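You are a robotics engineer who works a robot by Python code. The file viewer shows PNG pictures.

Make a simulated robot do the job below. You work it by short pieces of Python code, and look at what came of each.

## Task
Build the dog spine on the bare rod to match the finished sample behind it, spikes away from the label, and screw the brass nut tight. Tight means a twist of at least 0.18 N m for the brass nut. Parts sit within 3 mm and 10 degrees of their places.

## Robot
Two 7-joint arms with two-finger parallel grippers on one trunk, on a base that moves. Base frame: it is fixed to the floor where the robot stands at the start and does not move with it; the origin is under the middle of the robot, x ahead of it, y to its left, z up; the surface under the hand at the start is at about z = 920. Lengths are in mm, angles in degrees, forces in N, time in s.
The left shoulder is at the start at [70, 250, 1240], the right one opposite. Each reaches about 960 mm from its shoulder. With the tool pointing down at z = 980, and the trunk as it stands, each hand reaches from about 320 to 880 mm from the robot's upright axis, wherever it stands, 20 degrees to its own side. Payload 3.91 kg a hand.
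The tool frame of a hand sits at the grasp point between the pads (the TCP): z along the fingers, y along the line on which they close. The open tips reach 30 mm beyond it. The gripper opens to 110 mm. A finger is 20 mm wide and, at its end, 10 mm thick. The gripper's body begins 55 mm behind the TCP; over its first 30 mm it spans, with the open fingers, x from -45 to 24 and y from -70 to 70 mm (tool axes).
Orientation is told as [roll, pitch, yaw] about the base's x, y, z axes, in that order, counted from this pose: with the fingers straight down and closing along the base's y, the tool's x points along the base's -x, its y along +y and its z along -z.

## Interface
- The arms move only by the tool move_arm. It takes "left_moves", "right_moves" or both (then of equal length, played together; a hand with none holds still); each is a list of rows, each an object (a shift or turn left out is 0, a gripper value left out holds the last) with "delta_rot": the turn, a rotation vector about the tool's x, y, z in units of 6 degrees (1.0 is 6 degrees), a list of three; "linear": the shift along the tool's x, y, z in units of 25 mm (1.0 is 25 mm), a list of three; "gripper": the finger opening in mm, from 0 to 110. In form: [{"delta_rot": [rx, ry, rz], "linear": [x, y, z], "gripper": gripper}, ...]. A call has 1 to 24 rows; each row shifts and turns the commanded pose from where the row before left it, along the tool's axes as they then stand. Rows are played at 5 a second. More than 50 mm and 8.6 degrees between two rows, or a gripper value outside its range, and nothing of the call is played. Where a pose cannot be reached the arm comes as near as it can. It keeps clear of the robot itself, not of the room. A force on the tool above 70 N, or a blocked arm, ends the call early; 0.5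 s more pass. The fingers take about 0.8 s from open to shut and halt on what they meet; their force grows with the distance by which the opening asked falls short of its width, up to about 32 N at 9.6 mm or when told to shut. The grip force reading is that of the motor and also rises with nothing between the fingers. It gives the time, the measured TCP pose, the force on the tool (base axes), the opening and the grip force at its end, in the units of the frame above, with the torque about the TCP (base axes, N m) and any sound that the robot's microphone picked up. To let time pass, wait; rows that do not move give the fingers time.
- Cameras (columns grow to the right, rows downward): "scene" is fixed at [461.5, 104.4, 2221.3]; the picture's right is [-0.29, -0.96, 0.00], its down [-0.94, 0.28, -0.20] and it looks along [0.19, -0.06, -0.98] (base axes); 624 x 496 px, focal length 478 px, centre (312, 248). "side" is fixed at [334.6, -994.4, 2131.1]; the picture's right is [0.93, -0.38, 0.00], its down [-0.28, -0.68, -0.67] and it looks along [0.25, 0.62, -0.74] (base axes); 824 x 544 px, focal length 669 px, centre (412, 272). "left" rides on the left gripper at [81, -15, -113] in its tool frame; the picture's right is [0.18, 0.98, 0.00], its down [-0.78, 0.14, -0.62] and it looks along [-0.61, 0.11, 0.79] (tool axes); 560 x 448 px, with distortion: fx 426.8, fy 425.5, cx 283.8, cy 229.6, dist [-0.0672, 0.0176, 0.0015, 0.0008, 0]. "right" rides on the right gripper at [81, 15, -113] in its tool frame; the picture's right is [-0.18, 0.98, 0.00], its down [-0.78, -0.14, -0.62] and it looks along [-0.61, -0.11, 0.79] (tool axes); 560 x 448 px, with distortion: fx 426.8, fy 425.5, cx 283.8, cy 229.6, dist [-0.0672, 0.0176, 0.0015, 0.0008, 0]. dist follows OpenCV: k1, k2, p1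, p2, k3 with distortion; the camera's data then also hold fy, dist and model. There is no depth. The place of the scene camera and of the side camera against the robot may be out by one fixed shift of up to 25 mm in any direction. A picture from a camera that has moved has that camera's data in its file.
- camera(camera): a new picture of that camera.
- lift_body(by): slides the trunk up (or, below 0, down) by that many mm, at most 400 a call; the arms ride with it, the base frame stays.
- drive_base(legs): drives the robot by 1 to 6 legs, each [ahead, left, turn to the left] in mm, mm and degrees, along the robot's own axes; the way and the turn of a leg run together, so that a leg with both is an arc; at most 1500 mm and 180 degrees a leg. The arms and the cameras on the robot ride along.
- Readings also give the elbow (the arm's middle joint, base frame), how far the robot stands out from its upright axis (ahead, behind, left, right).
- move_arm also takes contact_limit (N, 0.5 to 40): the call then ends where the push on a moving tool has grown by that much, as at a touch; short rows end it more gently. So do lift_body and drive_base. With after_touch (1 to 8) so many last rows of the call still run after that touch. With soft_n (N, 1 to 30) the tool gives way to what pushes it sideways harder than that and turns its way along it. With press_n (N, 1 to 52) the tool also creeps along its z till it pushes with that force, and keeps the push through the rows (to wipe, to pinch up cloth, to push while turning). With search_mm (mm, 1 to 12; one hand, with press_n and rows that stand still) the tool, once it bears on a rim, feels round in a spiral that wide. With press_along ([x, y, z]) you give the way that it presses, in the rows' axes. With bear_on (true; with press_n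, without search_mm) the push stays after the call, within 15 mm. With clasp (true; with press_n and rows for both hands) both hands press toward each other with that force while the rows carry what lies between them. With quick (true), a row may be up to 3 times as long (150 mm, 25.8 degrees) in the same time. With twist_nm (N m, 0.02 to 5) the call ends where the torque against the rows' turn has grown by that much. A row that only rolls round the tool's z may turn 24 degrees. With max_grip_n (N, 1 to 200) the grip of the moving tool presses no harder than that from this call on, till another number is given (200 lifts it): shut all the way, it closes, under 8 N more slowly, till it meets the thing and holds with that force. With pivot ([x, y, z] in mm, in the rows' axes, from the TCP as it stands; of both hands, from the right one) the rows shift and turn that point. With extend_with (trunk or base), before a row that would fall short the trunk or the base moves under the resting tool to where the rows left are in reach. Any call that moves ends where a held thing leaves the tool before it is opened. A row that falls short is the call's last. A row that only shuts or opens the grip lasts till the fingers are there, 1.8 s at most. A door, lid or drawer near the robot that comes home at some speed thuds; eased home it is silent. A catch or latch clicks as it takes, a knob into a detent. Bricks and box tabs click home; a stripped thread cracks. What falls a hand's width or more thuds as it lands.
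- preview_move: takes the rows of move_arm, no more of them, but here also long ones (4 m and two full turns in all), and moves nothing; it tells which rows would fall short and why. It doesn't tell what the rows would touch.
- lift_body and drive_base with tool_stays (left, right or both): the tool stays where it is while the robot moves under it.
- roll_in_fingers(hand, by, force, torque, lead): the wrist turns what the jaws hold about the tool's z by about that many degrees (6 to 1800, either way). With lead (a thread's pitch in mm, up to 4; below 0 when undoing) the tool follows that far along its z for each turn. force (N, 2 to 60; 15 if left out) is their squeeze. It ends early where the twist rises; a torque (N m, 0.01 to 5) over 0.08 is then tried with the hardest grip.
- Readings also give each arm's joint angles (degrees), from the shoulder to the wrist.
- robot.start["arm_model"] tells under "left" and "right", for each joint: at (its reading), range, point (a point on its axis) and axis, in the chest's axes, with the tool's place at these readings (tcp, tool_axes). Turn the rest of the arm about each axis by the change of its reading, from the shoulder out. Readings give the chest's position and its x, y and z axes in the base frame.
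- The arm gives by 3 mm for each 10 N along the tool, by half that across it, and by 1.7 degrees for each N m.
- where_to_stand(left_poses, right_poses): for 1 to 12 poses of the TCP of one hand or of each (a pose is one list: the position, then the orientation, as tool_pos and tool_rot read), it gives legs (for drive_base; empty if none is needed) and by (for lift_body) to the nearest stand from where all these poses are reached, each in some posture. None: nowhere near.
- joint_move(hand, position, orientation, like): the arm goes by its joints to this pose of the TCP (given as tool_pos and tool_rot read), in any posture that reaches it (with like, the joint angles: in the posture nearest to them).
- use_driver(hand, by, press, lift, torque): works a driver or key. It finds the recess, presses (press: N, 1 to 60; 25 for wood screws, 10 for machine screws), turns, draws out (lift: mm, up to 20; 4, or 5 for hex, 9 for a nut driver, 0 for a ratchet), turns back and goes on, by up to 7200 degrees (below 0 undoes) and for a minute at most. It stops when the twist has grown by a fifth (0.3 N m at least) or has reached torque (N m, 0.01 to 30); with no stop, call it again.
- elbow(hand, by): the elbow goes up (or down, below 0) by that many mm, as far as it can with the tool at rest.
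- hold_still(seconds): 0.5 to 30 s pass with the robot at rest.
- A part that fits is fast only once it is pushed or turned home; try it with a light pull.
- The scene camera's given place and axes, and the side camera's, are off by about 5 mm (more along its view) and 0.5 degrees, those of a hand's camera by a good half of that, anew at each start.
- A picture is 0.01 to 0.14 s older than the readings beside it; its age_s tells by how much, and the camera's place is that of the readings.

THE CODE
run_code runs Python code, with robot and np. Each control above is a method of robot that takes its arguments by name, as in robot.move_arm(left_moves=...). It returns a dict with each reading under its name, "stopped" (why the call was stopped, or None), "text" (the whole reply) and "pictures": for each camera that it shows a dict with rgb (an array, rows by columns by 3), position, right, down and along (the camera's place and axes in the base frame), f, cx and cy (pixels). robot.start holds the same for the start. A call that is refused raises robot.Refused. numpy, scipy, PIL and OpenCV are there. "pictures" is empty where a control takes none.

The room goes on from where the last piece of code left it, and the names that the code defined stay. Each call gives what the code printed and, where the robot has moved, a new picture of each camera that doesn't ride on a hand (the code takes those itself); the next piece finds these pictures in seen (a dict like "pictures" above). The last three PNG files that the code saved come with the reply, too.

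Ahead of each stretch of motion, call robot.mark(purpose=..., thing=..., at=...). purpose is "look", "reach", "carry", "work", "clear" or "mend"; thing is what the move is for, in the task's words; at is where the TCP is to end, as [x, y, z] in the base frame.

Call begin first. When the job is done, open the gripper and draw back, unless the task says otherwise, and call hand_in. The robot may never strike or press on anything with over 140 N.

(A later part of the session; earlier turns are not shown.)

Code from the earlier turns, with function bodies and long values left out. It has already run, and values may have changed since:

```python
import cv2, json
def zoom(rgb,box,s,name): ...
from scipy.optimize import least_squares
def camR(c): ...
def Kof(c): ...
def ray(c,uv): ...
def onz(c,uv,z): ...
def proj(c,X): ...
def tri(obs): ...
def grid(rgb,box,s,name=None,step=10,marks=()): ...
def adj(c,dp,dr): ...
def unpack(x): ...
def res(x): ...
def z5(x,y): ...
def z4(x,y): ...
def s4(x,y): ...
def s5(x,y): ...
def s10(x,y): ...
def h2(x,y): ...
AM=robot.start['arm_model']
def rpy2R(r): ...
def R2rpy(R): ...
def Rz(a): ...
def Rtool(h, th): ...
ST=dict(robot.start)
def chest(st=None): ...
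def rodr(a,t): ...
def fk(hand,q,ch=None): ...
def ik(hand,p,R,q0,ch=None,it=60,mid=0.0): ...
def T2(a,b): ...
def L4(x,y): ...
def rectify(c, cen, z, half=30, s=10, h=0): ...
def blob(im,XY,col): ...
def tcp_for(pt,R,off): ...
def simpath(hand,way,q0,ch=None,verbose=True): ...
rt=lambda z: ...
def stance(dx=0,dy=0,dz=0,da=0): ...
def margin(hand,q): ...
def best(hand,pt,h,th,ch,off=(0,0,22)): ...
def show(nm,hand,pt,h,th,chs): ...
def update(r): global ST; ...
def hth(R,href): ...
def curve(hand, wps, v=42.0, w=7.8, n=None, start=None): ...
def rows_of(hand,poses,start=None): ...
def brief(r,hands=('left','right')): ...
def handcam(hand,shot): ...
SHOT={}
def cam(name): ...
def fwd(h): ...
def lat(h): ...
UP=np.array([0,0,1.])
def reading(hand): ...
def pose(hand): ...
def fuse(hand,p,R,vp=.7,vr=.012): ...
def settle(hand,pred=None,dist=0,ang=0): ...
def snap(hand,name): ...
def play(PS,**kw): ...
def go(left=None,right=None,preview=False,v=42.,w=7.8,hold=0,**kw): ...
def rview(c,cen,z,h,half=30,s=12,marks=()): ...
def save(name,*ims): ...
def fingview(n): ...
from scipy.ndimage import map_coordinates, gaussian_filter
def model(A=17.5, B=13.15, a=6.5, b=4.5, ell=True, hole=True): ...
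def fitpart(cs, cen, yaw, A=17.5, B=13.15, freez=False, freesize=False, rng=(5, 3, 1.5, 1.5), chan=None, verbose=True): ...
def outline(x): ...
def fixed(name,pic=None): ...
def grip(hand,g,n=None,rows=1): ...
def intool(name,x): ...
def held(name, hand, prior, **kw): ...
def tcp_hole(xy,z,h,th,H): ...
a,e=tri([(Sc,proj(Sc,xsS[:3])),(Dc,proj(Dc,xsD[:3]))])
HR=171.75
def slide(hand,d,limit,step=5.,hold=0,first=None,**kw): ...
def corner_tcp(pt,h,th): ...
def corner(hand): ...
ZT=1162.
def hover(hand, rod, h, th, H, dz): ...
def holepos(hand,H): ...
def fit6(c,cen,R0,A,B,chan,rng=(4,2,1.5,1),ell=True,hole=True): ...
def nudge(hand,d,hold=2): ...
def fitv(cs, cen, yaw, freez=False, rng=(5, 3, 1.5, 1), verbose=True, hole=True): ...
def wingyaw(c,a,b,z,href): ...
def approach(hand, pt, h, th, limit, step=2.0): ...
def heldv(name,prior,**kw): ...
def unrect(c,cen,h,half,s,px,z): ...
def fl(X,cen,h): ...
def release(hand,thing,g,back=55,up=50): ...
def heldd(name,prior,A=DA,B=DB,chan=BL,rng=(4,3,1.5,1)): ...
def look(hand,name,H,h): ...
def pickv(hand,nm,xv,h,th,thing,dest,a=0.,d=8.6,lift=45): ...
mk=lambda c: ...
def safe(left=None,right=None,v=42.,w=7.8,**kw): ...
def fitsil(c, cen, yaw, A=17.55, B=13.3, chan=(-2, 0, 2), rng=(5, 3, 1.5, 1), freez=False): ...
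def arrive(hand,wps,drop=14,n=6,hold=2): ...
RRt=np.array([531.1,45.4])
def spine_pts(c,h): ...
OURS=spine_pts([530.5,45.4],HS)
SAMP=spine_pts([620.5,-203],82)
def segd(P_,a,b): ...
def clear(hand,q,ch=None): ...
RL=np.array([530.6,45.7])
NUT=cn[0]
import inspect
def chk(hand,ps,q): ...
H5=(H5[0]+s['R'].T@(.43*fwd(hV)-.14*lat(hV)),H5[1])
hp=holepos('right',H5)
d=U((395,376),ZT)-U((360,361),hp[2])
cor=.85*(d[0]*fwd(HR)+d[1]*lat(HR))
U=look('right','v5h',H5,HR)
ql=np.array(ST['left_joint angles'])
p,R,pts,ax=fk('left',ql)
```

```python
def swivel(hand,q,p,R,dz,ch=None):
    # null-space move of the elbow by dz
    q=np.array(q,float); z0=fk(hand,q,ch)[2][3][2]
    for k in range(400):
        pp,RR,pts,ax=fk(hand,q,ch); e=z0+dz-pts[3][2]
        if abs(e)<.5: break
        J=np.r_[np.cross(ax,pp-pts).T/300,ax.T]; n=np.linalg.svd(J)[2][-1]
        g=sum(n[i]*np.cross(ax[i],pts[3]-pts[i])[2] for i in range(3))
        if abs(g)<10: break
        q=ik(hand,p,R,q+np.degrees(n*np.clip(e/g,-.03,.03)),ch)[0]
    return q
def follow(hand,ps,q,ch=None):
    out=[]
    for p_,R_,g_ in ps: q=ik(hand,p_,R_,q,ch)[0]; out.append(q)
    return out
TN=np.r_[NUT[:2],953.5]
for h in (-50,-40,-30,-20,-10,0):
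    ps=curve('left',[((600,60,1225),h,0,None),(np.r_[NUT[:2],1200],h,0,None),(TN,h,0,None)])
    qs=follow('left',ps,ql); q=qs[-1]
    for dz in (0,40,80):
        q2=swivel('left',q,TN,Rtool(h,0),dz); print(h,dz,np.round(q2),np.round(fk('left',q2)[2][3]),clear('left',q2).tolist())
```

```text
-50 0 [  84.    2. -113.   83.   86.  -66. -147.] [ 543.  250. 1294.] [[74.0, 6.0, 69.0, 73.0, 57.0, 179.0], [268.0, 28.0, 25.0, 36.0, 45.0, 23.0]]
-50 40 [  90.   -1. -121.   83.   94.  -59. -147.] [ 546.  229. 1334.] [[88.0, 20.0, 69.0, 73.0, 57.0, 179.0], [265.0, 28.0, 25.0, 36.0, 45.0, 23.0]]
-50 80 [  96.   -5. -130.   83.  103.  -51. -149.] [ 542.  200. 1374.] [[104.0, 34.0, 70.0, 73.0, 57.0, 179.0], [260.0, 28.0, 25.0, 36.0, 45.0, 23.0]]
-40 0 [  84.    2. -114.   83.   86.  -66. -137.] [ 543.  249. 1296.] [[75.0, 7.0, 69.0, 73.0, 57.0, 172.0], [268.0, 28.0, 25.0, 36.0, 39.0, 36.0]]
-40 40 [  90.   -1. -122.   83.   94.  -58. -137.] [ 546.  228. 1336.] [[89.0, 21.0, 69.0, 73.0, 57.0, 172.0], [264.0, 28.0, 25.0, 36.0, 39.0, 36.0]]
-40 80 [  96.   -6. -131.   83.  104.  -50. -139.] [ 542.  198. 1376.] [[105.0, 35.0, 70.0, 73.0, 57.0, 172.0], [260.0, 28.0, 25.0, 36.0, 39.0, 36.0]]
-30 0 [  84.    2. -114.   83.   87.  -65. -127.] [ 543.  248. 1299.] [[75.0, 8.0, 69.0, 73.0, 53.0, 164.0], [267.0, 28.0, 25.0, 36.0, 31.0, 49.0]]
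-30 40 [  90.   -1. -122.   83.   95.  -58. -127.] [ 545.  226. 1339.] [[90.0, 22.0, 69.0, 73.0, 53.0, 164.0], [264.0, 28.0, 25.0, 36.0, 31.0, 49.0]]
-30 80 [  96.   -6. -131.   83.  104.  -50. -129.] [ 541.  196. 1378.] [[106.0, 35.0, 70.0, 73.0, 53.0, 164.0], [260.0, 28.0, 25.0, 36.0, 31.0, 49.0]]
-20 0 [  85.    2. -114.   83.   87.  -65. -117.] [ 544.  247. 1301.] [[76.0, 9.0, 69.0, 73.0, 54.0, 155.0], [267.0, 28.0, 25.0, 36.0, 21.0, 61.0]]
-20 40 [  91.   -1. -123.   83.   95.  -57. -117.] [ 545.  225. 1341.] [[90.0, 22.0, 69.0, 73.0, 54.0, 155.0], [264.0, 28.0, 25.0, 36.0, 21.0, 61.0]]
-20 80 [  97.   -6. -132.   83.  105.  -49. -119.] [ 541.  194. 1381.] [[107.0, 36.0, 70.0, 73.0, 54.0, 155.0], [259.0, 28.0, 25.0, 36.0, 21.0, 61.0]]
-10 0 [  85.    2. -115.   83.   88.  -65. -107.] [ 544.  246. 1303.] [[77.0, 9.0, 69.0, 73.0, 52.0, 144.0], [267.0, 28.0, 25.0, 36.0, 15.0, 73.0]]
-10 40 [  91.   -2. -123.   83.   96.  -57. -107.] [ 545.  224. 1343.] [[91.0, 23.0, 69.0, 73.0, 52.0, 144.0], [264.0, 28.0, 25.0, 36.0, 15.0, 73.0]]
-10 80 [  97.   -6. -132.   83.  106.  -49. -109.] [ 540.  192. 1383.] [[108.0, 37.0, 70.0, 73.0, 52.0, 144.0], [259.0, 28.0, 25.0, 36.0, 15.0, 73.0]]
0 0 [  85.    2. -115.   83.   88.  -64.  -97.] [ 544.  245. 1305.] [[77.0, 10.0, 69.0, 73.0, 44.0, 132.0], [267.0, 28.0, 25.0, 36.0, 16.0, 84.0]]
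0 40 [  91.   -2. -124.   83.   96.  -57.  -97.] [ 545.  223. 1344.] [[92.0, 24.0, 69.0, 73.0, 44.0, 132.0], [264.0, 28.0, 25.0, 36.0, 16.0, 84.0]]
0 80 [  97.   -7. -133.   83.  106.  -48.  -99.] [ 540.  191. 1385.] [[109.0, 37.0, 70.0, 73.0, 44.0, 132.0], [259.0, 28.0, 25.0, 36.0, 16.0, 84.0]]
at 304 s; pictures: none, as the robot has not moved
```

```python
qr=np.array(ST['right_joint angles']); pr,Rr=pose('right')
for h in (170,160,150,140,130,120,20,0,-20,-30,-40):
    ps=curve('right',[(pr-45*fwd(HR)+55*UP,HR,31,None),(np.r_[NUT[:2],1200],h,0,None),(TN,h,0,None)])
    qs=follow('right',ps,qr); q=qs[-1]
    for dz in (0,50):
        q2=swivel('right',q,TN,Rtool(h,0),dz); print(h,dz,np.round(q2),np.round(fk('right',q2)[2][3]),clear('right',q2).tolist())
```

```text
170 0 [  76.   28. -103.  100. -106.   73.  -95.] [ 497. -419. 1256.] [[287.0, 76.0, 64.0, 73.0, 63.0, 23.0], [79.0, -11.0, 18.0, 36.0, 11.0, 124.0]]
170 50 [  85.   25. -115.  100. -100.   64.  -92.] [ 513. -403. 1306.] [[287.0, 76.0, 64.0, 73.0, 63.0, 23.0], [86.0, -4.0, 18.0, 36.0, 11.0, 124.0]]
160 0 [  77.   28. -104.  100. -105.   72.  -84.] [ 499. -418. 1261.] [[287.0, 76.0, 64.0, 73.0, 64.0, 10.0], [79.0, -11.0, 18.0, 36.0, 4.0, 130.0]]
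160 50 [  86.   25. -116.  100.  -99.   64.  -82.] [ 515. -401. 1311.] [[287.0, 76.0, 64.0, 73.0, 64.0, 10.0], [87.0, -3.0, 18.0, 36.0, 4.0, 130.0]]
150 0 [  78.   28. -105.  100. -105.   72.  -74.] [ 500. -417. 1266.] [[287.0, 76.0, 64.0, 73.0, 69.0, 1.0], [80.0, -10.0, 18.0, 36.0, 11.0, 134.0]]
150 50 [  87.   25. -117.  100.  -99.   63.  -72.] [ 516. -399. 1315.] [[287.0, 76.0, 64.0, 73.0, 69.0, 1.0], [88.0, -2.0, 18.0, 36.0, 11.0, 134.0]]
140 0 [  79.   27. -106.  100. -104.   71.  -64.] [ 502. -416. 1270.] [[287.0, 76.0, 64.0, 73.0, 76.0, 4.0], [80.0, -9.0, 18.0, 36.0, 19.0, 138.0]]
140 50 [  87.   24. -118.  100.  -98.   62.  -62.] [ 517. -397. 1320.] [[287.0, 76.0, 64.0, 73.0, 76.0, 4.0], [90.0, -1.0, 18.0, 36.0, 19.0, 138.0]]
130 0 [  79.   27. -107.  100. -104.   70.  -54.] [ 503. -415. 1274.] [[287.0, 76.0, 64.0, 73.0, 77.0, 13.0], [81.0, -9.0, 18.0, 36.0, 25.0, 140.0]]
130 50 [  88.   24. -119.  100.  -98.   61.  -52.] [ 518. -395. 1324.] [[287.0, 76.0, 64.0, 73.0, 77.0, 13.0], [91.0, -0.0, 19.0, 36.0, 25.0, 140.0]]
120 0 [  80.   27. -108.  100. -103.   69.  -44.] [ 505. -413. 1278.] [[287.0, 76.0, 64.0, 73.0, 70.0, 11.0], [81.0, -8.0, 18.0, 36.0, 29.0, 141.0]]
120 50 [  89.   24. -120.  100.  -97.   60.  -42.] [ 519. -393. 1328.] [[286.0, 76.0, 64.0, 73.0, 70.0, 11.0], [92.0, 1.0, 19.0, 36.0, 29.0, 141.0]]
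20 0 [  86.   25. -116.  100.  -99.   64.   58.] [ 515. -401. 1310.] [[287.0, 76.0, 64.0, 73.0, 35.0, 131.0], [87.0, -3.0, 18.0, 36.0, 20.0, 86.0]]
20 50 [  94.   20. -127.  100.  -93.   54.   59.] [ 527. -373. 1360.] [[284.0, 76.0, 64.0, 73.0, 35.0, 131.0], [102.0, 7.0, 19.0, 36.0, 20.0, 86.0]]
0 0 [  86.   25. -117.  100.  -99.   63.   78.] [ 516. -400. 1314.] [[287.0, 76.0, 64.0, 73.0, 44.0, 154.0], [88.0, -2.0, 18.0, 36.0, 16.0, 63.0]]
0 50 [  94.   20. -128.  100.  -92.   53.   79.] [ 527. -370. 1364.] [[284.0, 76.0, 64.0, 73.0, 44.0, 154.0], [103.0, 8.0, 19.0, 36.0, 16.0, 63.0]]
-20 0 [  87.   24. -117.  100.  -98.   62.   98.] [ 517. -398. 1318.] [[287.0, 76.0, 64.0, 73.0, 54.0, 171.0], [89.0, -2.0, 18.0, 36.0, 21.0, 37.0]]
-20 50 [  95.   20. -129.  100.  -91.   53.   99.] [ 528. -368. 1368.] [[283.0, 76.0, 64.0, 73.0, 54.0, 171.0], [105.0, 8.0, 19.0, 36.0, 21.0, 37.0]]
-30 0 [  87.   24. -118.  100.  -98.   62.  108.] [ 517. -397. 1320.] [[287.0, 76.0, 64.0, 73.0, 53.0, 178.0], [89.0, -1.0, 18.0, 36.0, 31.0, 24.0]]
-30 50 [  95.   19. -129.  100.  -91.   52.  109.] [ 528. -367. 1369.] [[283.0, 76.0, 64.0, 73.0, 53.0, 178.0], [105.0, 9.0, 19.0, 36.0, 31.0, 24.0]]
-40 0 [  87.   24. -118.  100.  -98.   62.  118.] [ 518. -396. 1321.] [[287.0, 76.0, 64.0, 73.0, 57.0, 180.0], [90.0, -1.0, 18.0, 36.0, 39.0, 11.0]]
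-40 50 [  95.   19. -129.  100.  -91.   52.  119.] [ 529. -365. 1371.] [[283.0, 76.0, 64.0, 73.0, 57.0, 180.0], [106.0, 9.0, 19.0, 36.0, 39.0, 11.0]]
at 304 s; pictures: none, as the robot has not moved
```

```python
cp,cR=chest()
for up in (0,60,120):
    ch=(cp+up*UP,cR); h=-33
    pl,Rl=pose('left')
    ps=curve('left',[((600,60,1225),h,0,None),(np.r_[NUT[:2],1200],h,0,None),(TN,h,0,None)],start=(pl+up*UP,Rl))
    qs=follow('left',ps,ql,ch); q=qs[-1]
    for dz in (0,60):
        q2=swivel('left',q,TN,Rtool(h,0),dz,ch); print(up,dz,np.round(q2),np.round(fk('left',q2,ch)[2][3]),clear('left',q2,ch).tolist())
ims=[]
for nm in SHOT:
    c=cam(nm); uv=proj(c,NUT[None])[0]; dvec=NUT-c['position']
    if 20<uv[0]<540 and 20<uv[1]<260 and dvec@c['along']>0: print(nm,np.round(uv),np.round(np.linalg.norm(dvec)),'elev',np.round(np.degrees(np.arctan2(-dvec[2],np.hypot(*dvec[:2])))))
```

```text
0 0 [  84.    2. -114.   83.   87.  -65. -130.] [ 543.  248. 1298.] [[75.0, 8.0, 69.0, 73.0, 54.0, 167.0], [267.0, 28.0, 25.0, 36.0, 33.0, 45.0]]
0 60 [  93.   -3. -127.   83.   99.  -54. -131.] [ 544.  213. 1358.] [[97.0, 28.0, 69.0, 73.0, 54.0, 167.0], [262.0, 28.0, 25.0, 36.0, 33.0, 45.0]]
60 0 [  78.    1. -115.   77.   82.  -63. -132.] [ 535.  239. 1313.] [[77.0, 12.0, 70.0, 73.0, 54.0, 167.0], [267.0, 28.0, 25.0, 36.0, 33.0, 45.0]]
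60 60 [  87.   -5. -129.   77.   96.  -51. -132.] [ 542.  201. 1373.] [[103.0, 33.0, 70.0, 73.0, 54.0, 167.0], [261.0, 28.0, 25.0, 36.0, 33.0, 45.0]]
120 0 [  71.   -1. -116.   70.   79.  -61. -135.] [ 521.  227. 1328.] [[79.0, 16.0, 70.0, 73.0, 54.0, 167.0], [266.0, 28.0, 26.0, 36.0, 33.0, 45.0]]
120 60 [  81.   -7. -132.   70.   95.  -48. -134.] [ 533.  186. 1388.] [[108.0, 37.0, 70.0, 73.0, 54.0, 167.0], [259.0, 28.0, 25.0, 36.0, 33.0, 45.0]]
startright [352. 210.] 473.0 elev 54.0
dright [346. 150.] 433.0 elev 62.0
bn1 [164.  47.] 282.0 elev 63.0
v2e [390. 107.] 449.0 elev 69.0
v2f [397. 105.] 433.0 elev 68.0
v2g [412.  98.] 400.0 elev 66.0
v2h [468.  71.] 315.0 elev 59.0
bn2 [176.  47.] 273.0 elev 64.0
bn3 [224.  45.] 192.0 elev 69.0
bn4 [214.  24.] 172.0 elev 66.0
bn5 [220.  62.] 214.0 elev 70.0
bn6 [417.  63.] 426.0 elev 72.0
bn7 [422.  62.] 419.0 elev 71.0
bn8 [419.  61.] 419.0 elev 71.0
bn9 [423.  57.] 408.0 elev 71.0
bn10 [429.  49.] 385.0 elev 70.0
v3e [412.  66.] 445.0 elev 73.0
v3f [426.  51.] 396.0 elev 70.0
v3g [448.  25.] 335.0 elev 67.0
rd4 [417.  55.] 425.0 elev 72.0
rd5 [421.  52.] 407.0 elev 71.0
rd6 [443.  23.] 342.0 elev 67.0
v4e [392. 110.] 449.0 elev 69.0
v4f [412. 102.] 401.0 elev 66.0
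at 304 s; pictures: none, as the robot has not moved
```

```python
def crop(rgb,uv,r,s):
    M=np.array([[s,0,-(uv[0]-r)*s],[0,s,-(uv[1]-r)*s]],float); return cv2.warpAffine(rgb,M,(int(2*r*s),int(2*r*s)),flags=cv2.INTER_CUBIC)
ims=[]
for nm,r_ in (('bn3',45),('bn5',40),('bn1',30),('v2h',30)):
    c=cam(nm); ims.append(crop(c['rgb'],proj(c,NUT[None])[0]+[0,5],r_,225/r_))
save('a.png',*ims)
SN=np.array([620,-203,1160.]); ims=[]
for nm in SHOT:
    c=cam(nm); uv=proj(c,SN[None])[0]; dvec=SN-c['position']
    if 20<uv[0]<540 and 15<uv[1]<260 and dvec@c['along']>0: print(nm,np.round(uv),np.round(np.linalg.norm(dvec)),'elev',np.round(np.degrees(np.arctan2(-dvec[2],np.hypot(*dvec[:2])))))
ST_=np.r_[RRt[:2],1155.]
print('stud')
for nm in SHOT:
    c=cam(nm); uv=proj(c,ST_[None])[0]; dvec=ST_-c['position']; el=np.degrees(np.arctan2(-dvec[2],np.hypot(*dvec[:2])))
    if 20<uv[0]<540 and 15<uv[1]<260 and dvec@c['along']>0 and el<72: print(nm,np.round(uv),np.round(np.linalg.norm(dvec)),'elev',np.round(el))
```

```text
stud
sac7 [290. 115.] 209.0 elev 68.0
br12 [237. 126.] 99.0 elev 67.0
bl10 [522. 192.] 30.0 elev 55.0
v2h [380. 204.] 51.0 elev 72.0
at 304 s; pictures: a.png
```

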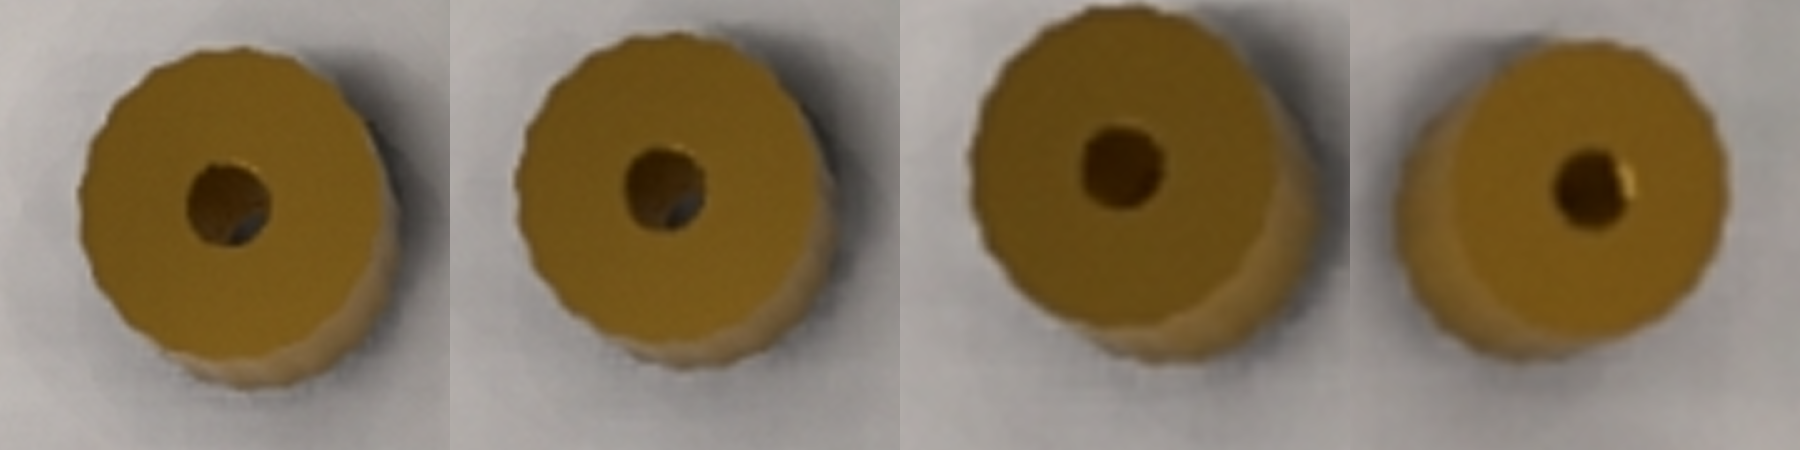

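```python
hN=-33
pr,Rr=pose('right'); q0=pr-35*fwd(HR)+60*UP
wR=[((575,-130,1255),135,28,None),((560,-400,1230),90,25,None)]
wL=[((600,90,1228),-26,0,None),((604.6,-70,1205),hN,0,None),((604.6,-83,1130),hN,0,None),((604.6,-83,1075),hN,0,None)]
psR=curve('right',wR,start=(q0,Rtool(HR,31))); psL=curve('left',wL); print(len(psR),len(psL))
N=max(len(psR),len(psL)); psR=curve('right',wR,n=N,start=(q0,Rtool(HR,31))); psL=curve('left',wL,n=N)
qR=follow('right',psR,ik('right',q0,Rtool(HR,31),qr)[0]); qL=follow('left',psL,ql)
def pts_of(hand,q):
    p,R,pts,ax=fk(hand,q); P=[pts[3]+(pts[4]-pts[3])*t for t in (0,.5,1)]+[pts[4]+(pts[5]-pts[4])*t for t in (.33,.66,1)]+[pts[6],p-80*R[:,2],p,p+R@[90,0,-120]]
    return np.array(P)
for a,b,pa,pb in zip(qR,qL,psR,psL):
    A_,B_=pts_of('right',a),pts_of('left',b)
    print(np.round(pa[0]),np.round(a),clear('right',a).min(1),'|',np.round(pb[0]),clear('left',b).min(1),'apart',np.round(np.linalg.norm(A_[:,None]-B_[None],axis=2).min()))
```

```text
13 13
[ 574.   26. 1235.] [ 94.  16. -87.  87. -56.  97. -94.] [135. 164.] | [ 590.  254. 1217.] [184. 374.] apart 213.0
[ 574.   -5. 1242.] [ 94.  22. -86.  92. -56.  94. -88.] [148. 148.] | [ 593.  214. 1223.] [161. 339.] apart 211.0
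[ 575.  -38. 1248.] [ 94.  28. -86.  96. -56.  92. -83.] [164. 137.] | [ 596.  174. 1226.] [143. 304.] apart 208.0
[ 575.  -72. 1252.] [ 95.  34. -86. 100. -57.  90. -78.] [180. 127.] | [ 598.  134. 1228.] [130. 270.] apart 199.0
[ 575. -108. 1255.] [ 95.  40. -85. 103. -57.  89. -74.] [201. 126.] | [ 600.   94. 1228.] [126. 237.] apart 193.0
[ 575. -147. 1255.] [ 95.  46. -85. 106. -58.  88. -70.] [227. 126.] | [ 601.   53. 1227.] [125. 206.] apart 187.0
[ 574. -186. 1254.] [ 96.  52. -86. 108. -59.  87. -67.] [258. 126.] | [ 603.   13. 1224.] [123. 178.] apart 184.0
[ 572. -226. 1252.] [ 96.  59. -86. 110. -60.  86. -65.] [292. 132.] | [ 604.  -27. 1219.] [124. 152.] apart 181.0
[ 570. -266. 1249.] [ 96.  64. -86. 111. -61.  86. -63.] [328. 149.] | [ 605.  -66. 1208.] [123. 124.] apart 180.0
[ 568. -306. 1245.] [ 96.  70. -86. 111. -62.  85. -62.] [365. 166.] | [ 605.  -79. 1172.] [99. 86.] apart 205.0
[ 565. -345. 1240.] [ 96.  75. -87. 111. -63.  85. -61.] [393. 187.] | [ 605.  -83. 1131.] [70. 56.] apart 243.0
[ 561. -384. 1233.] [ 95.  79. -87. 110. -64.  85. -61.] [423. 214.] | [ 605.  -83. 1091.] [54. 34.] apart 280.0
[ 560. -400. 1230.] [ 95.  81. -87. 110. -65.  85. -61.] [434. 226.] | [ 605.  -83. 1075.] [54. 33.] apart 296.0
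at 304 s; pictures: none, as the robot has not moved
```

```python
wR=[((575,-130,1255),145,29,None),((565,-330,1225),120,26,None),((560,-430,1140),110,25,None)]
robot.mark(purpose='clear',thing='smallest vertebra',at=q0.tolist())
grip('right',52)
go(right=[(q0,HR,31,None)],v=30)
robot.mark(purpose='reach',thing='brass nut',at=TN.tolist())
r=safe(left=wL,right=wR,hold=1)
ql=np.array(ST['left_joint angles']); print(clear('left',ql))
c=snap('left','n1'); save('a.png',c['rgb'])
```

```text
right [ 538.96   43.18 1172.26] h,th [171.41  31.  ] roll 0.10 F [-0.4, 0.4, 0.3] T [0.0, 0.03, 0.01] gap 52.0 0.1 q [ 88.  15. -89.  93. -61.  92. -92.] elb [ 538. -331. 1334.]
   right joints allow a turn about the tool's z of: [310.0, -80.0]
   right reading-plan [ 2.7   1.44 -1.86] [-0.14  0.22  0.15]
right [ 574.49   38.63 1231.65] h,th [171.8   31.07] roll -0.06 F [0.0, 0.5, -0.2] T [0.01, -0.01, -0.02] gap 52.0 0.0 q [ 93.  13. -86.  86. -57.  99. -95.] elb [ 538. -320. 1362.]
   right joints allow a turn about the tool's z of: [310.0, -80.0]
   left reading-plan [-2.2  0.9 -1.2] [-0.03 -0.22  0.  ]
   right reading-plan [-2.4  2.9 -1.4] [ 0.31  0.02 -0.14]
left [ 603.4   -82.51 1074.34] h,th [-33.     0.14] roll -0.07 F [0.2, 0.5, 0.7] T [0.02, -0.01, -0.01] gap 44.1 0.0 q [  96.    6. -108.   92.   95.  -73. -128.] elb [ 545.  272. 1372.]
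right [ 558.77 -428.52 1139.29] h,th [109.9  25.2] roll 0.06 F [-0.5, -0.8, 0.5] T [0.0, 0.02, 0.02] gap 52.0 0.1 q [ 86.  80. -89. 105. -66.  85. -87.] elb [ 238. -642. 1333.]
   left joints allow a turn about the tool's z of: [40.0, -320.0] | right joints allow a turn about the tool's z of: [260.0, -80.0]
[[156. 100. 114.  89.  52. 172.]
 [319. 100.  96.  46.  39.  62.]]
at 309 s; pictures: scene, side, a.png
```

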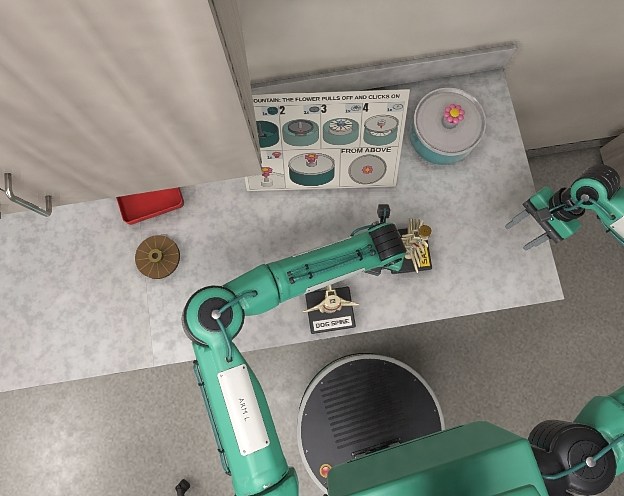

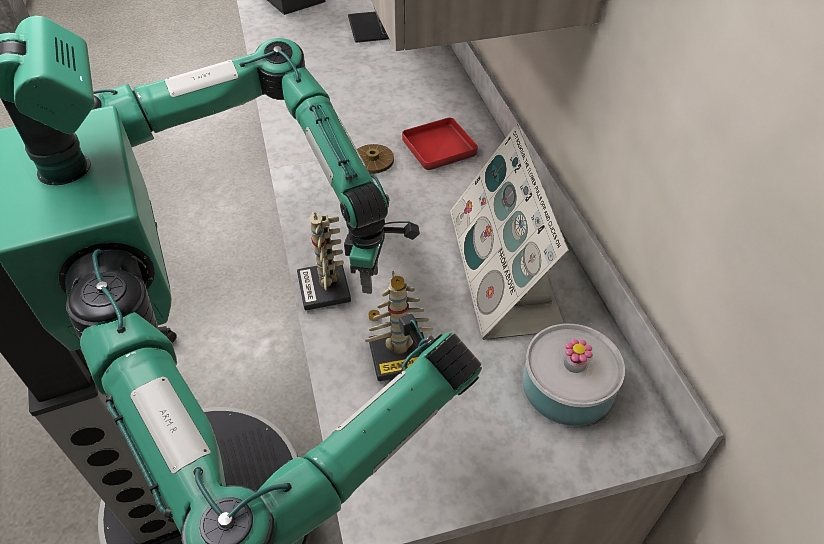

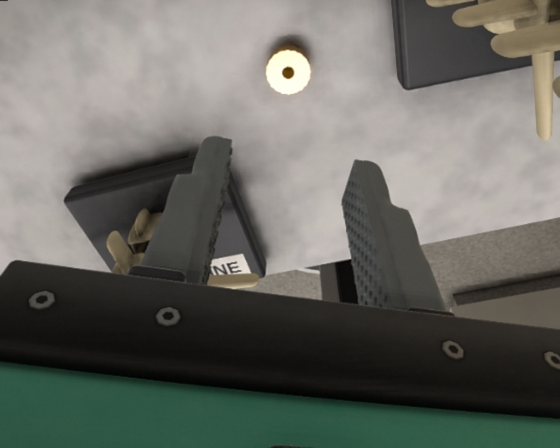

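```python
def circ_fit(c,cen,r,z,chan=(1/3,1/3,1/3),sign=1,rng=(4,2,1.2),ang=None,freer=True):
    # circle on plane z; sign=+1: brighter inside
    g=gaussian_filter(c['rgb'].astype(float)@np.array(chan),.5); x=np.r_[cen[:2],r]
    a=np.radians(np.arange(0,360,5) if ang is None else ang); D=np.c_[np.cos(a),np.sin(a),0*a]
    for r_ in rng:
        X=np.r_[x[:2],z]+x[2]*D; uv=proj(c,X); n=proj(c,X+.1*D)-uv; n/=np.linalg.norm(n,axis=1,keepdims=True)
        t=np.arange(-r_-.5,r_+.51,.1); q=uv[:,None]+t[None,:,None]*n[:,None]
        v=map_coordinates(g,[q[...,1],q[...,0]],order=3); d=-sign*(v[:,10:]-v[:,:-10]); k=np.argmax(d,1); w=np.clip(d.max(1)/10,0,1); w[(k==0)|(k==d.shape[1]-1)]*=.1
        o=uv+t[5:-5][k][:,None]*n
        rs=lambda y:np.r_[((proj(c,np.r_[y[:2],z]+y[2]*D)-o)*n).sum(1)*w,(y[2]-r)*(.01 if freer else 50)]
        x=least_squares(rs,x,loss='cauchy',f_scale=.3).x
    print('circle',x,'resid %.2f'%np.median(np.abs(rs(x)))); return x
def ring(cen,z,r,n=72): a=np.linspace(0,2*np.pi,n); return np.c_[cen[0]+r*np.cos(a),cen[1]+r*np.sin(a),z+0*a]
n0=onz(c,(288,72.5),933.); print(n0)
xo=circ_fit(c,n0,13,933.); xi=circ_fit(c,n0,3.5,933.,sign=-1)
for dz in (0,40,60,80):
    q=swivel('left',ql,*pose('left'),dz); qs=follow('left',curve('left',[(TN,hN,0,None)]),q); print(dz,np.round(qs[-1]),np.round(fk('left',qs[-1])[2][3]),clear('left',qs[-1]).tolist())
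save('a.png',rview(c,np.r_[xo[:2],933],933,hN,30,12,[ring(xo,933,xo[2]),ring(xi,933,xi[2])]))
```

```text
[605.21 -83.75 933.  ]
circle [605.34 -83.7   13.01] resid 0.10
circle [605.37 -83.62   3.44] resid 0.10
0 [  85.    3. -113.   84.   87.  -66. -130.] [ 543.  249. 1296.] [[74.0, 7.0, 69.0, 73.0, 54.0, 167.0], [268.0, 28.0, 25.0, 36.0, 33.0, 45.0]]
40 [  90.    0. -121.   84.   94.  -59. -130.] [ 545.  230. 1333.] [[87.0, 20.0, 69.0, 73.0, 54.0, 167.0], [265.0, 28.0, 25.0, 36.0, 33.0, 45.0]]
60 [  93.   -2. -125.   84.   98.  -55. -131.] [ 544.  218. 1351.] [[94.0, 26.0, 69.0, 73.0, 54.0, 167.0], [263.0, 28.0, 25.0, 36.0, 33.0, 45.0]]
80 [  96.   -4. -129.   84.  102.  -52. -131.] [ 542.  204. 1369.] [[102.0, 32.0, 69.0, 73.0, 54.0, 167.0], [261.0, 28.0, 25.0, 36.0, 33.0, 45.0]]
at 309 s; pictures: a.png
```

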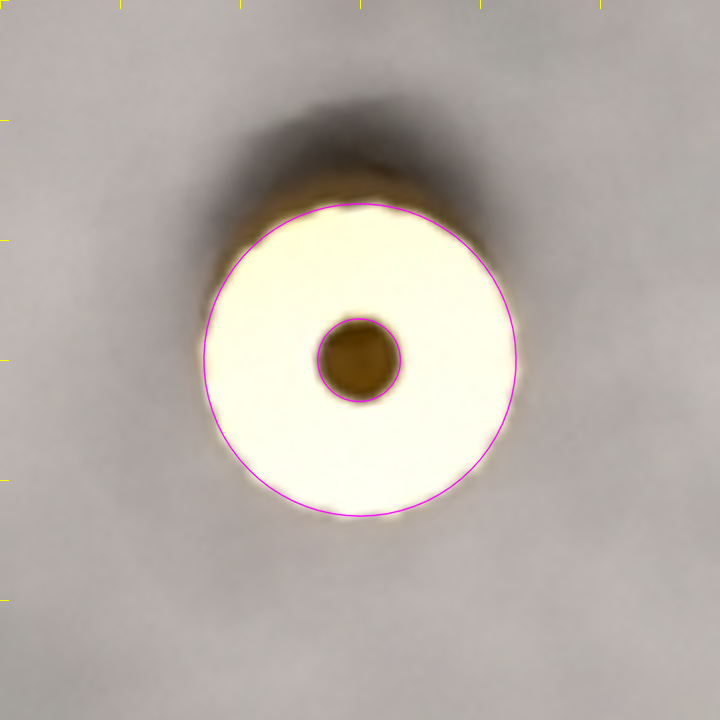

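```python
NUT=np.array([605.35,-83.65,933.])
r=update(robot.elbow(hand='left',by=80)); brief(r,['left'])
ql=np.array(ST['left_joint angles']); qs=follow('left',curve('left',[(TN,hN,0,None)]),ql); cl=clear('left',qs[-1]); print('predicted',np.round(fk('left',qs[-1])[2][3]),cl.tolist())
if cl.min()>20:
    r=go(left=[(np.r_[NUT[:2],978],hN,0,None)],v=16,hold=1)
    ql=np.array(ST['left_joint angles']); print(clear('left',ql).tolist()); qs=follow('left',curve('left',[(TN,hN,0,None)]),ql); print('at grasp',clear('left',qs[-1]).tolist())
    c=snap('left','n2'); save('a.png',c['rgb']); save('b.png',rview(c,NUT,933,hN,30,12,[ring(NUT,933,13),ring(NUT,933,3.45)]))
```

```text
left [ 602.59  -82.43 1074.29] h,th [-33.     0.14] roll -0.07 F [0.3, 0.4, -1.0] T [0.02, -0.01, 0.0] gap 44.1 0.0 q [ 109.   -1. -124.   92.  111.  -58. -132.] elb [ 529.  229. 1458.]
predicted [ 542.  203. 1370.] [[102.0, 33.0, 69.0, 73.0, 54.0, 167.0], [261.0, 28.0, 25.0, 36.0, 33.0, 45.0]]
   left reading-plan [ 0.25 -1.65 -1.3 ] [ 0.33  0.14 -0.1 ]
left [605.44 -84.26 977.52] h,th [-33.05  -0.14] roll -0.10 F [0.7, 0.4, -0.5] T [0.0, 0.0, 0.01] gap 44.1 0.1 q [  98.   -3. -127.   86.  102.  -54. -131.] elb [ 542.  212. 1383.]
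   left joints allow a turn about the tool's z of: [40.0, -310.0]
[[120.0, 48.0, 75.0, 77.0, 55.0, 167.0], [273.0, 31.0, 28.0, 34.0, 35.0, 40.0]]
at grasp [[99.0, 30.0, 69.0, 73.0, 54.0, 167.0], [262.0, 28.0, 25.0, 36.0, 33.0, 45.0]]
at 312 s; pictures: scene, side, a.png, b.png
```

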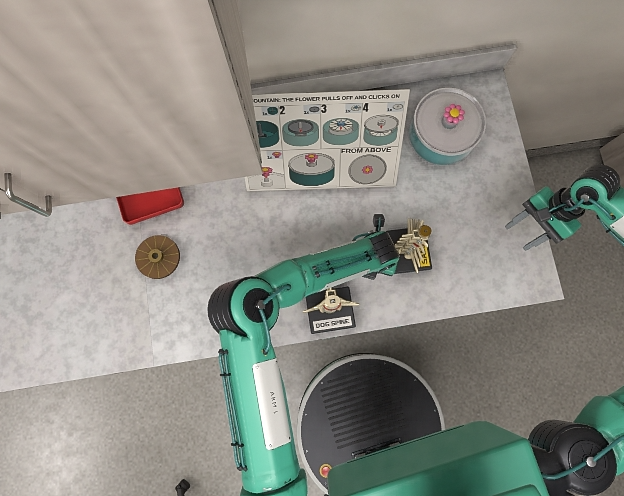

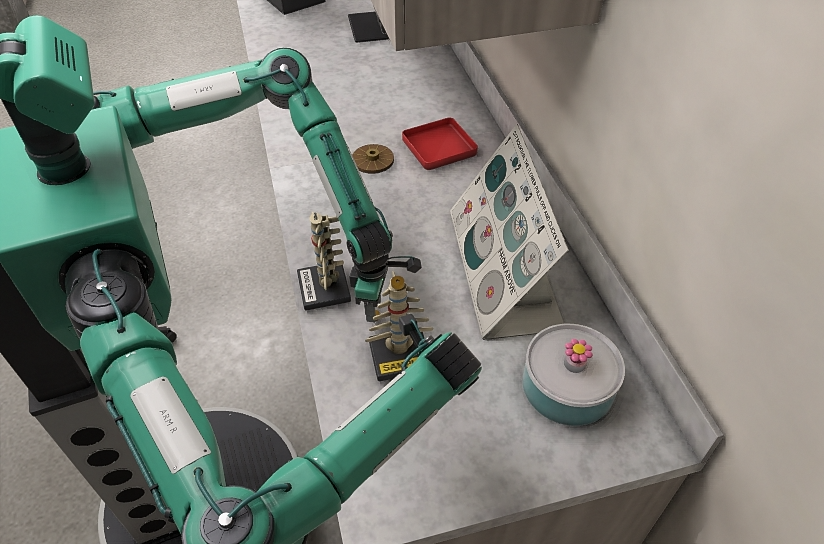

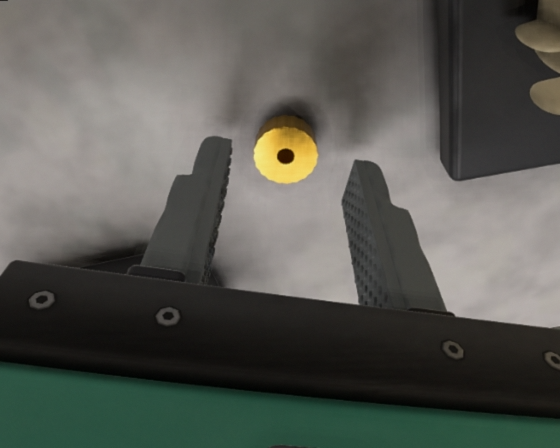

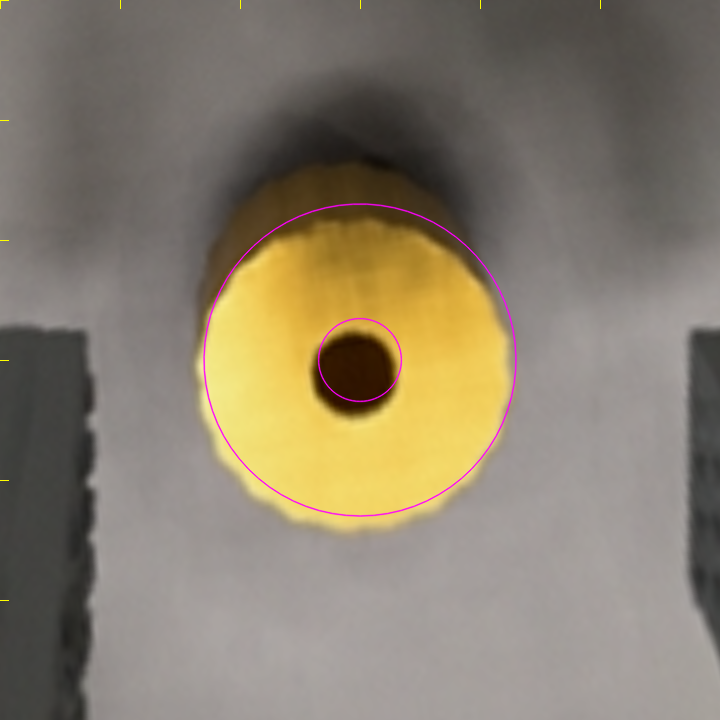

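```python
xo=circ_fit(c,NUT-1.2*fwd(hN)+.5*lat(hN),13,932.5,chan=(.5,.5,-.8)); xi=circ_fit(c,xo,3.5,932.5,sign=-1)
NUT=np.r_[(xo[:2]+xi[:2])/2,932.5]; p,R=pose('left'); print(NUT,p)
r=slide('left',[0,0,953.5-p[2]],3,step=4,hold=1,first=np.r_[NUT[:2]-p[:2],0])
c=snap('left','n3'); p,R=pose('left')
xo=circ_fit(c,NUT,13,932.5,chan=(.5,.5,-.8)); xi=circ_fit(c,xo,3.5,932.5,sign=-1); print('nut in tool',R.T@(np.r_[xi[:2],932.5]-p),R.T@(np.r_[xo[:2],932.5]-p))
save('a.png',rview(c,NUT,932.5,hN,30,12,[ring(xo,932.5,xo[2]),ring(xi,932.5,xi[2])]))
```

```text
circle [604.37 -82.48  12.95] resid 0.19
circle [604.35 -82.49   3.53] resid 0.09
[604.36 -82.49 932.5 ] [605.   -84.45 977.24]
   left reading-plan [-0.56 -0.71  0.1 ] [ 0.17  0.07 -0.05]
left [604.23 -82.65 953.52] h,th [-33.07  -0.2 ] roll -0.13 F [0.6, 0.0, 0.1] T [-0.02, -0.02, 0.02] gap 44.1 0.1 q [  95.   -3. -128.   85.  101.  -53. -130.] elb [ 544.  213. 1366.]
   left joints allow a turn about the tool's z of: [40.0, -310.0]
circle [603.09 -81.74  12.95] resid 0.14
circle [603.06 -81.74   3.53] resid 0.10
nut in tool [-1.42 -0.12 21.03] [-1.39 -0.13 21.03]
at 314 s; pictures: scene, side, a.png
```

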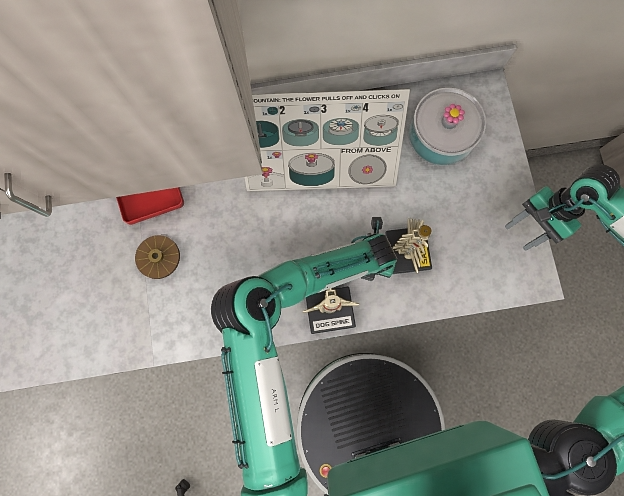

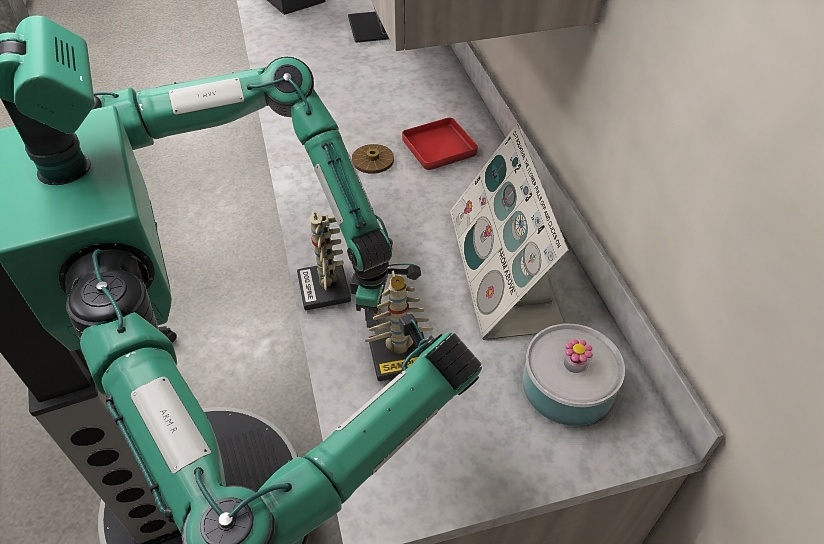

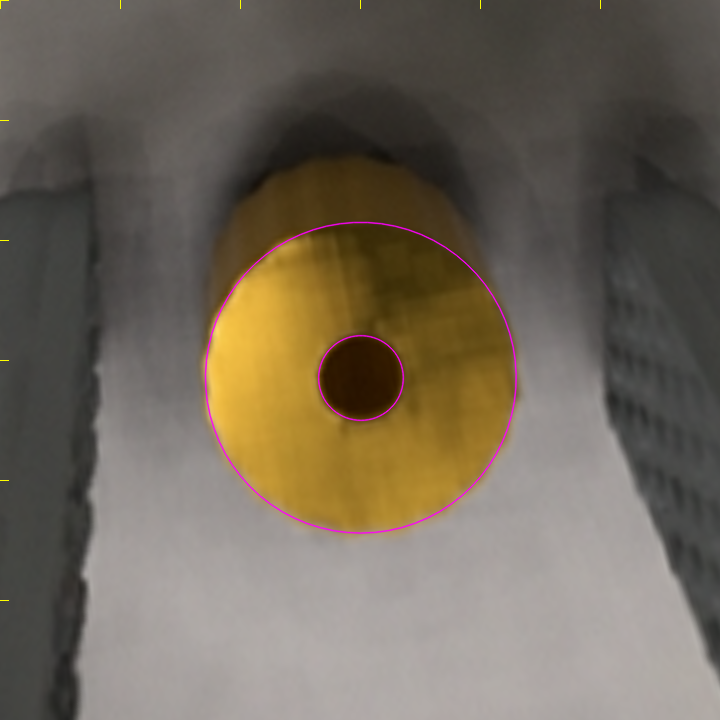

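```python
nudge('left',-1.4*fwd(hN),hold=1)
grip('left',0,28)
c=snap('left','n4'); p,R=pose('left')
def nutfit(name,zt=21.0,pr=(0,0)):
    s=SHOT[name]; c=cam(name); cen=s['p']+s['R']@np.r_[pr,zt]
    xi=circ_fit(c,cen,3.5,cen[2],sign=-1,rng=(6,3,1.5,1)); xo=circ_fit(c,xi,13,cen[2],chan=(.5,.5,-.8),ang=np.r_[120:240:4]+hth(s['R'],0)[0]+0,freer=False)
    Hn=s['R'].T@(np.r_[xi[:2],cen[2]]-s['p']); print('nut in tool',Hn); return xi,Hn
xi,Hn=nutfit('n4')
save('a.png',rview(c,np.r_[xi[:2],p[2]-21],p[2]-21,hN,30,12,[ring(xi,0,13),ring(xi,0,xi[2]),p]))
```

```text
left reading-plan [ 1.06  0.23 -0.23] [ 0.12  0.05 -0.03]
left [603.22 -81.89 953.49] h,th [-33.08  -0.22] roll -0.15 F [-0.7, -0.1, 0.5] T [-0.01, 0.04, 0.02] gap 44.1 0.1 q [  95.   -3. -128.   85.  100.  -53. -130.] elb [ 542.  213. 1367.]
   left joints allow a turn about the tool's z of: [40.0, -310.0]
left [603.22 -81.89 953.49] h,th [-33.08  -0.22] roll -0.15 F [-0.4, 0.1, -0.5] T [0.02, 0.04, 0.01] gap 24.4 25.3 q [  95.   -3. -128.   85.  100.  -53. -130.] elb [ 542.  213. 1367.]
   left joints allow a turn about the tool's z of: [40.0, -310.0]
circle [603.08 -81.84   3.53] resid 0.10
circle [603.31 -81.91  13.  ] resid 0.19
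nut in tool [-0.    0.04 21.  ]
at 316 s; pictures: scene, side, a.png
```

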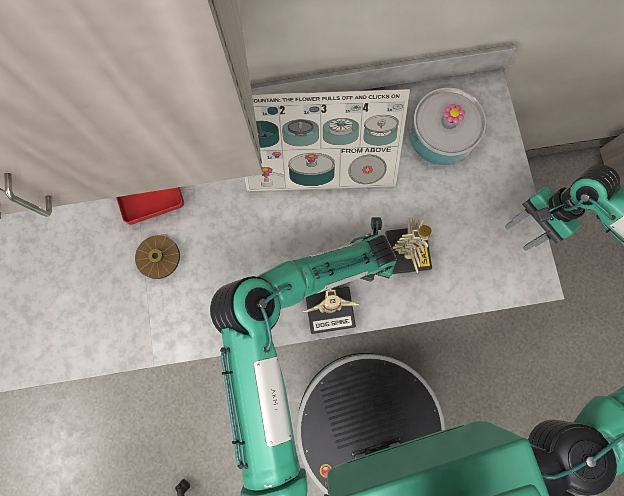

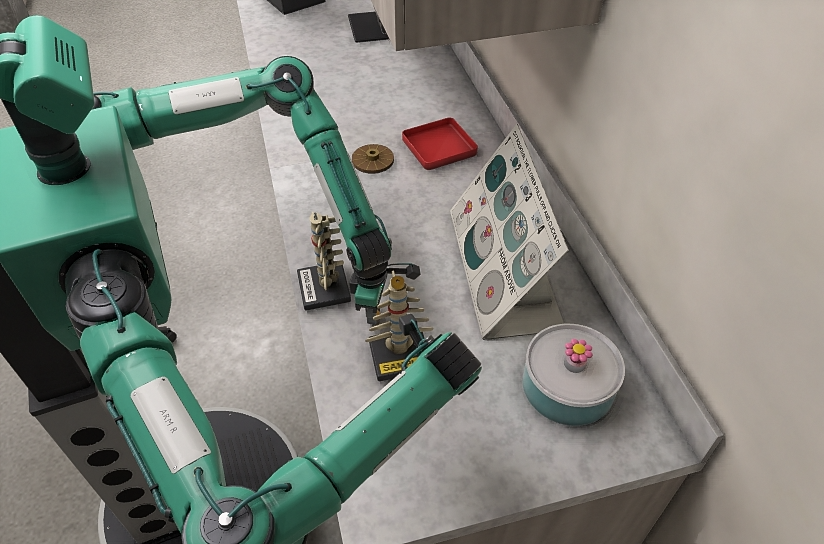

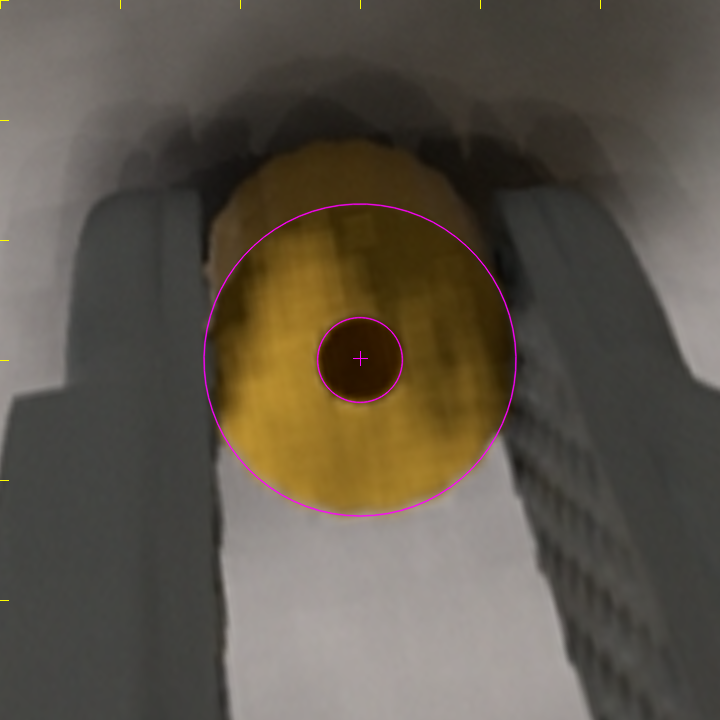

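```python
hS=190; p,R=pose('left'); ql=np.array(ST['left_joint angles'])
wN=[(np.r_[p[:2],1040],hN,0,None),(np.r_[p[:2],1125],hN+8,0,None),((598,-68,1200),45,0,None),((565,-12,1235),125,0,None),(np.r_[RL[:2],1239],hS,0,None)]
ps=curve('left',wN); print(len(ps)); qs=follow('left',ps+[(np.r_[RL[:2],1181],Rtool(hS,0),None)],ql)
for (p_,R_,g_),q in zip(ps+[(np.r_[RL[:2],1181],Rtool(hS,0),None)],qs): print(np.round(p_),np.round(hth(R_,80)[0]),np.round(q),np.round(fk('left',q)[2][3]),clear('left',q).min(1))
k=int(np.ceil(len(ps)/24)); print(robot.preview_move(left_moves=rows_of('left',ps[::-1][::k][::-1]))['text'])
```

```text
33
[603. -82. 970.] -33.0 [  97.   -3. -127.   85.  102.  -54. -131.] [ 542.  212. 1376.] [41. 28.]
[ 603.  -82. 1012.] -33.0 [ 101.   -2. -125.   88.  105.  -56. -131.] [ 539.  220. 1407.] [52. 35.]
[ 603.  -82. 1054.] -33.0 [ 105.   -0. -123.   90.  108.  -58. -132.] [ 534.  227. 1436.] [52. 35.]
[ 603.  -82. 1096.] -30.0 [ 109.    1. -121.   91.  111.  -60. -130.] [ 526.  234. 1463.] [52. 34.]
[ 603.  -82. 1131.] -23.0 [ 113.    1. -120.   92.  115.  -62. -125.] [ 518.  238. 1488.] [69. 52.]
[ 603.  -81. 1149.] -15.0 [ 115.    1. -120.   92.  117.  -63. -118.] [ 512.  239. 1501.] [74. 66.]
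[ 603.  -80. 1160.] -7.0 [ 117.    1. -120.   92.  119.  -63. -111.] [ 507.  239. 1512.] [81. 76.]
[ 602.  -79. 1169.] 0.0 [ 118.    1. -121.   93.  120.  -63. -104.] [ 503.  239. 1521.] [88. 86.]
[ 602.  -77. 1176.] 8.0 [ 119.    1. -121.   93.  122.  -62.  -97.] [ 499.  239. 1529.] [96. 93.]
[ 601.  -76. 1182.] 16.0 [ 120.    1. -122.   93.  123.  -62.  -90.] [ 495.  239. 1536.] [102.  97.]
[ 600.  -74. 1187.] 24.0 [ 122.    1. -122.   93.  124.  -62.  -83.] [ 491.  239. 1543.] [107. 101.]
[ 600.  -72. 1192.] 31.0 [ 123.    1. -123.   94.  126.  -61.  -76.] [ 487.  239. 1550.] [110. 103.]
[ 599.  -70. 1197.] 39.0 [ 124.    1. -123.   94.  127.  -61.  -68.] [ 483.  239. 1556.] [112. 106.]
[ 598.  -67. 1201.] 47.0 [ 125.    1. -124.   94.  128.  -61.  -61.] [ 479.  239. 1563.] [113. 111.]
[ 596.  -64. 1206.] 55.0 [ 126.    1. -125.   95.  129.  -60.  -54.] [ 474.  239. 1570.] [115. 118.]
[ 594.  -60. 1211.] 63.0 [ 128.    2. -126.   96.  131.  -60.  -47.] [ 469.  241. 1577.] [118. 125.]
[ 591.  -55. 1215.] 70.0 [ 129.    2. -126.   97.  132.  -59.  -40.] [ 463.  242. 1584.] [122. 134.]
[ 588.  -50. 1219.] 78.0 [ 130.    2. -127.   98.  133.  -58.  -33.] [ 458.  245. 1592.] [126. 142.]
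[ 585.  -44. 1223.] 86.0 [ 132.    2. -128.   99.  134.  -58.  -26.] [ 452.  247. 1599.] [130. 151.]
[ 581.  -38. 1227.] 94.0 [ 133.    3. -129.  100.  135.  -57.  -19.] [ 445.  250. 1607.] [133. 159.]
[ 577.  -31. 1230.] 101.0 [ 135.    3. -130.  101.  136.  -56.  -12.] [ 439.  252. 1614.] [135. 168.]
[ 573.  -25. 1232.] 109.0 [ 136.    3. -131.  103.  138.  -55.   -5.] [ 433.  255. 1620.] [136. 175.]
[ 569.  -18. 1234.] 117.0 [ 137.    4. -132.  104.  139.  -54.    2.] [ 426.  257. 1627.] [136. 180.]
[ 565.  -12. 1235.] 125.0 [ 138.    4. -133.  105.  140.  -54.    9.] [ 420.  258. 1633.] [135. 184.]
[ 561.   -6. 1236.] 132.0 [ 140.    4. -134.  106.  141.  -53.   16.] [ 414.  260. 1638.] [135. 184.]
[ 558.    0. 1236.] 140.0 [ 141.    4. -135.  108.  142.  -52.   23.] [ 408.  261. 1643.] [135. 186.]
[ 554.    7. 1237.] 148.0 [ 142.    4. -136.  109.  143.  -51.   30.] [ 402.  262. 1649.] [135. 188.]
[ 550.   14. 1238.] 156.0 [ 143.    5. -137.  110.  144.  -50.   36.] [ 396.  264. 1654.] [136. 191.]
[ 545.   21. 1238.] 164.0 [ 144.    5. -138.  111.  144.  -49.   43.] [ 389.  265. 1659.] [136. 195.]
[ 541.   28. 1239.] 171.0 [ 146.    5. -139.  113.  145.  -48.   50.] [ 383.  267. 1664.] [137. 201.]
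[ 537.   35. 1239.] 179.0 [ 147.    5. -140.  114.  146.  -47.   57.] [ 376.  268. 1668.] [137. 208.]
[ 532.   43. 1239.] 187.0 [ 148.    5. -141.  115.  147.  -46.   63.] [ 370.  269. 1673.] [137. 217.]
[ 531.   46. 1239.] 190.0 [ 148.    5. -141.  116.  148.  -46.   66.] [ 367.  270. 1674.] [137. 221.]
[ 531.   46. 1181.] 190.0 [ 144.    1. -145.  117.  145.  -38.   68.] [ 395.  242. 1655.] [ 79. 186.]
every row is in reach
at 316 s; pictures: scene, side
```

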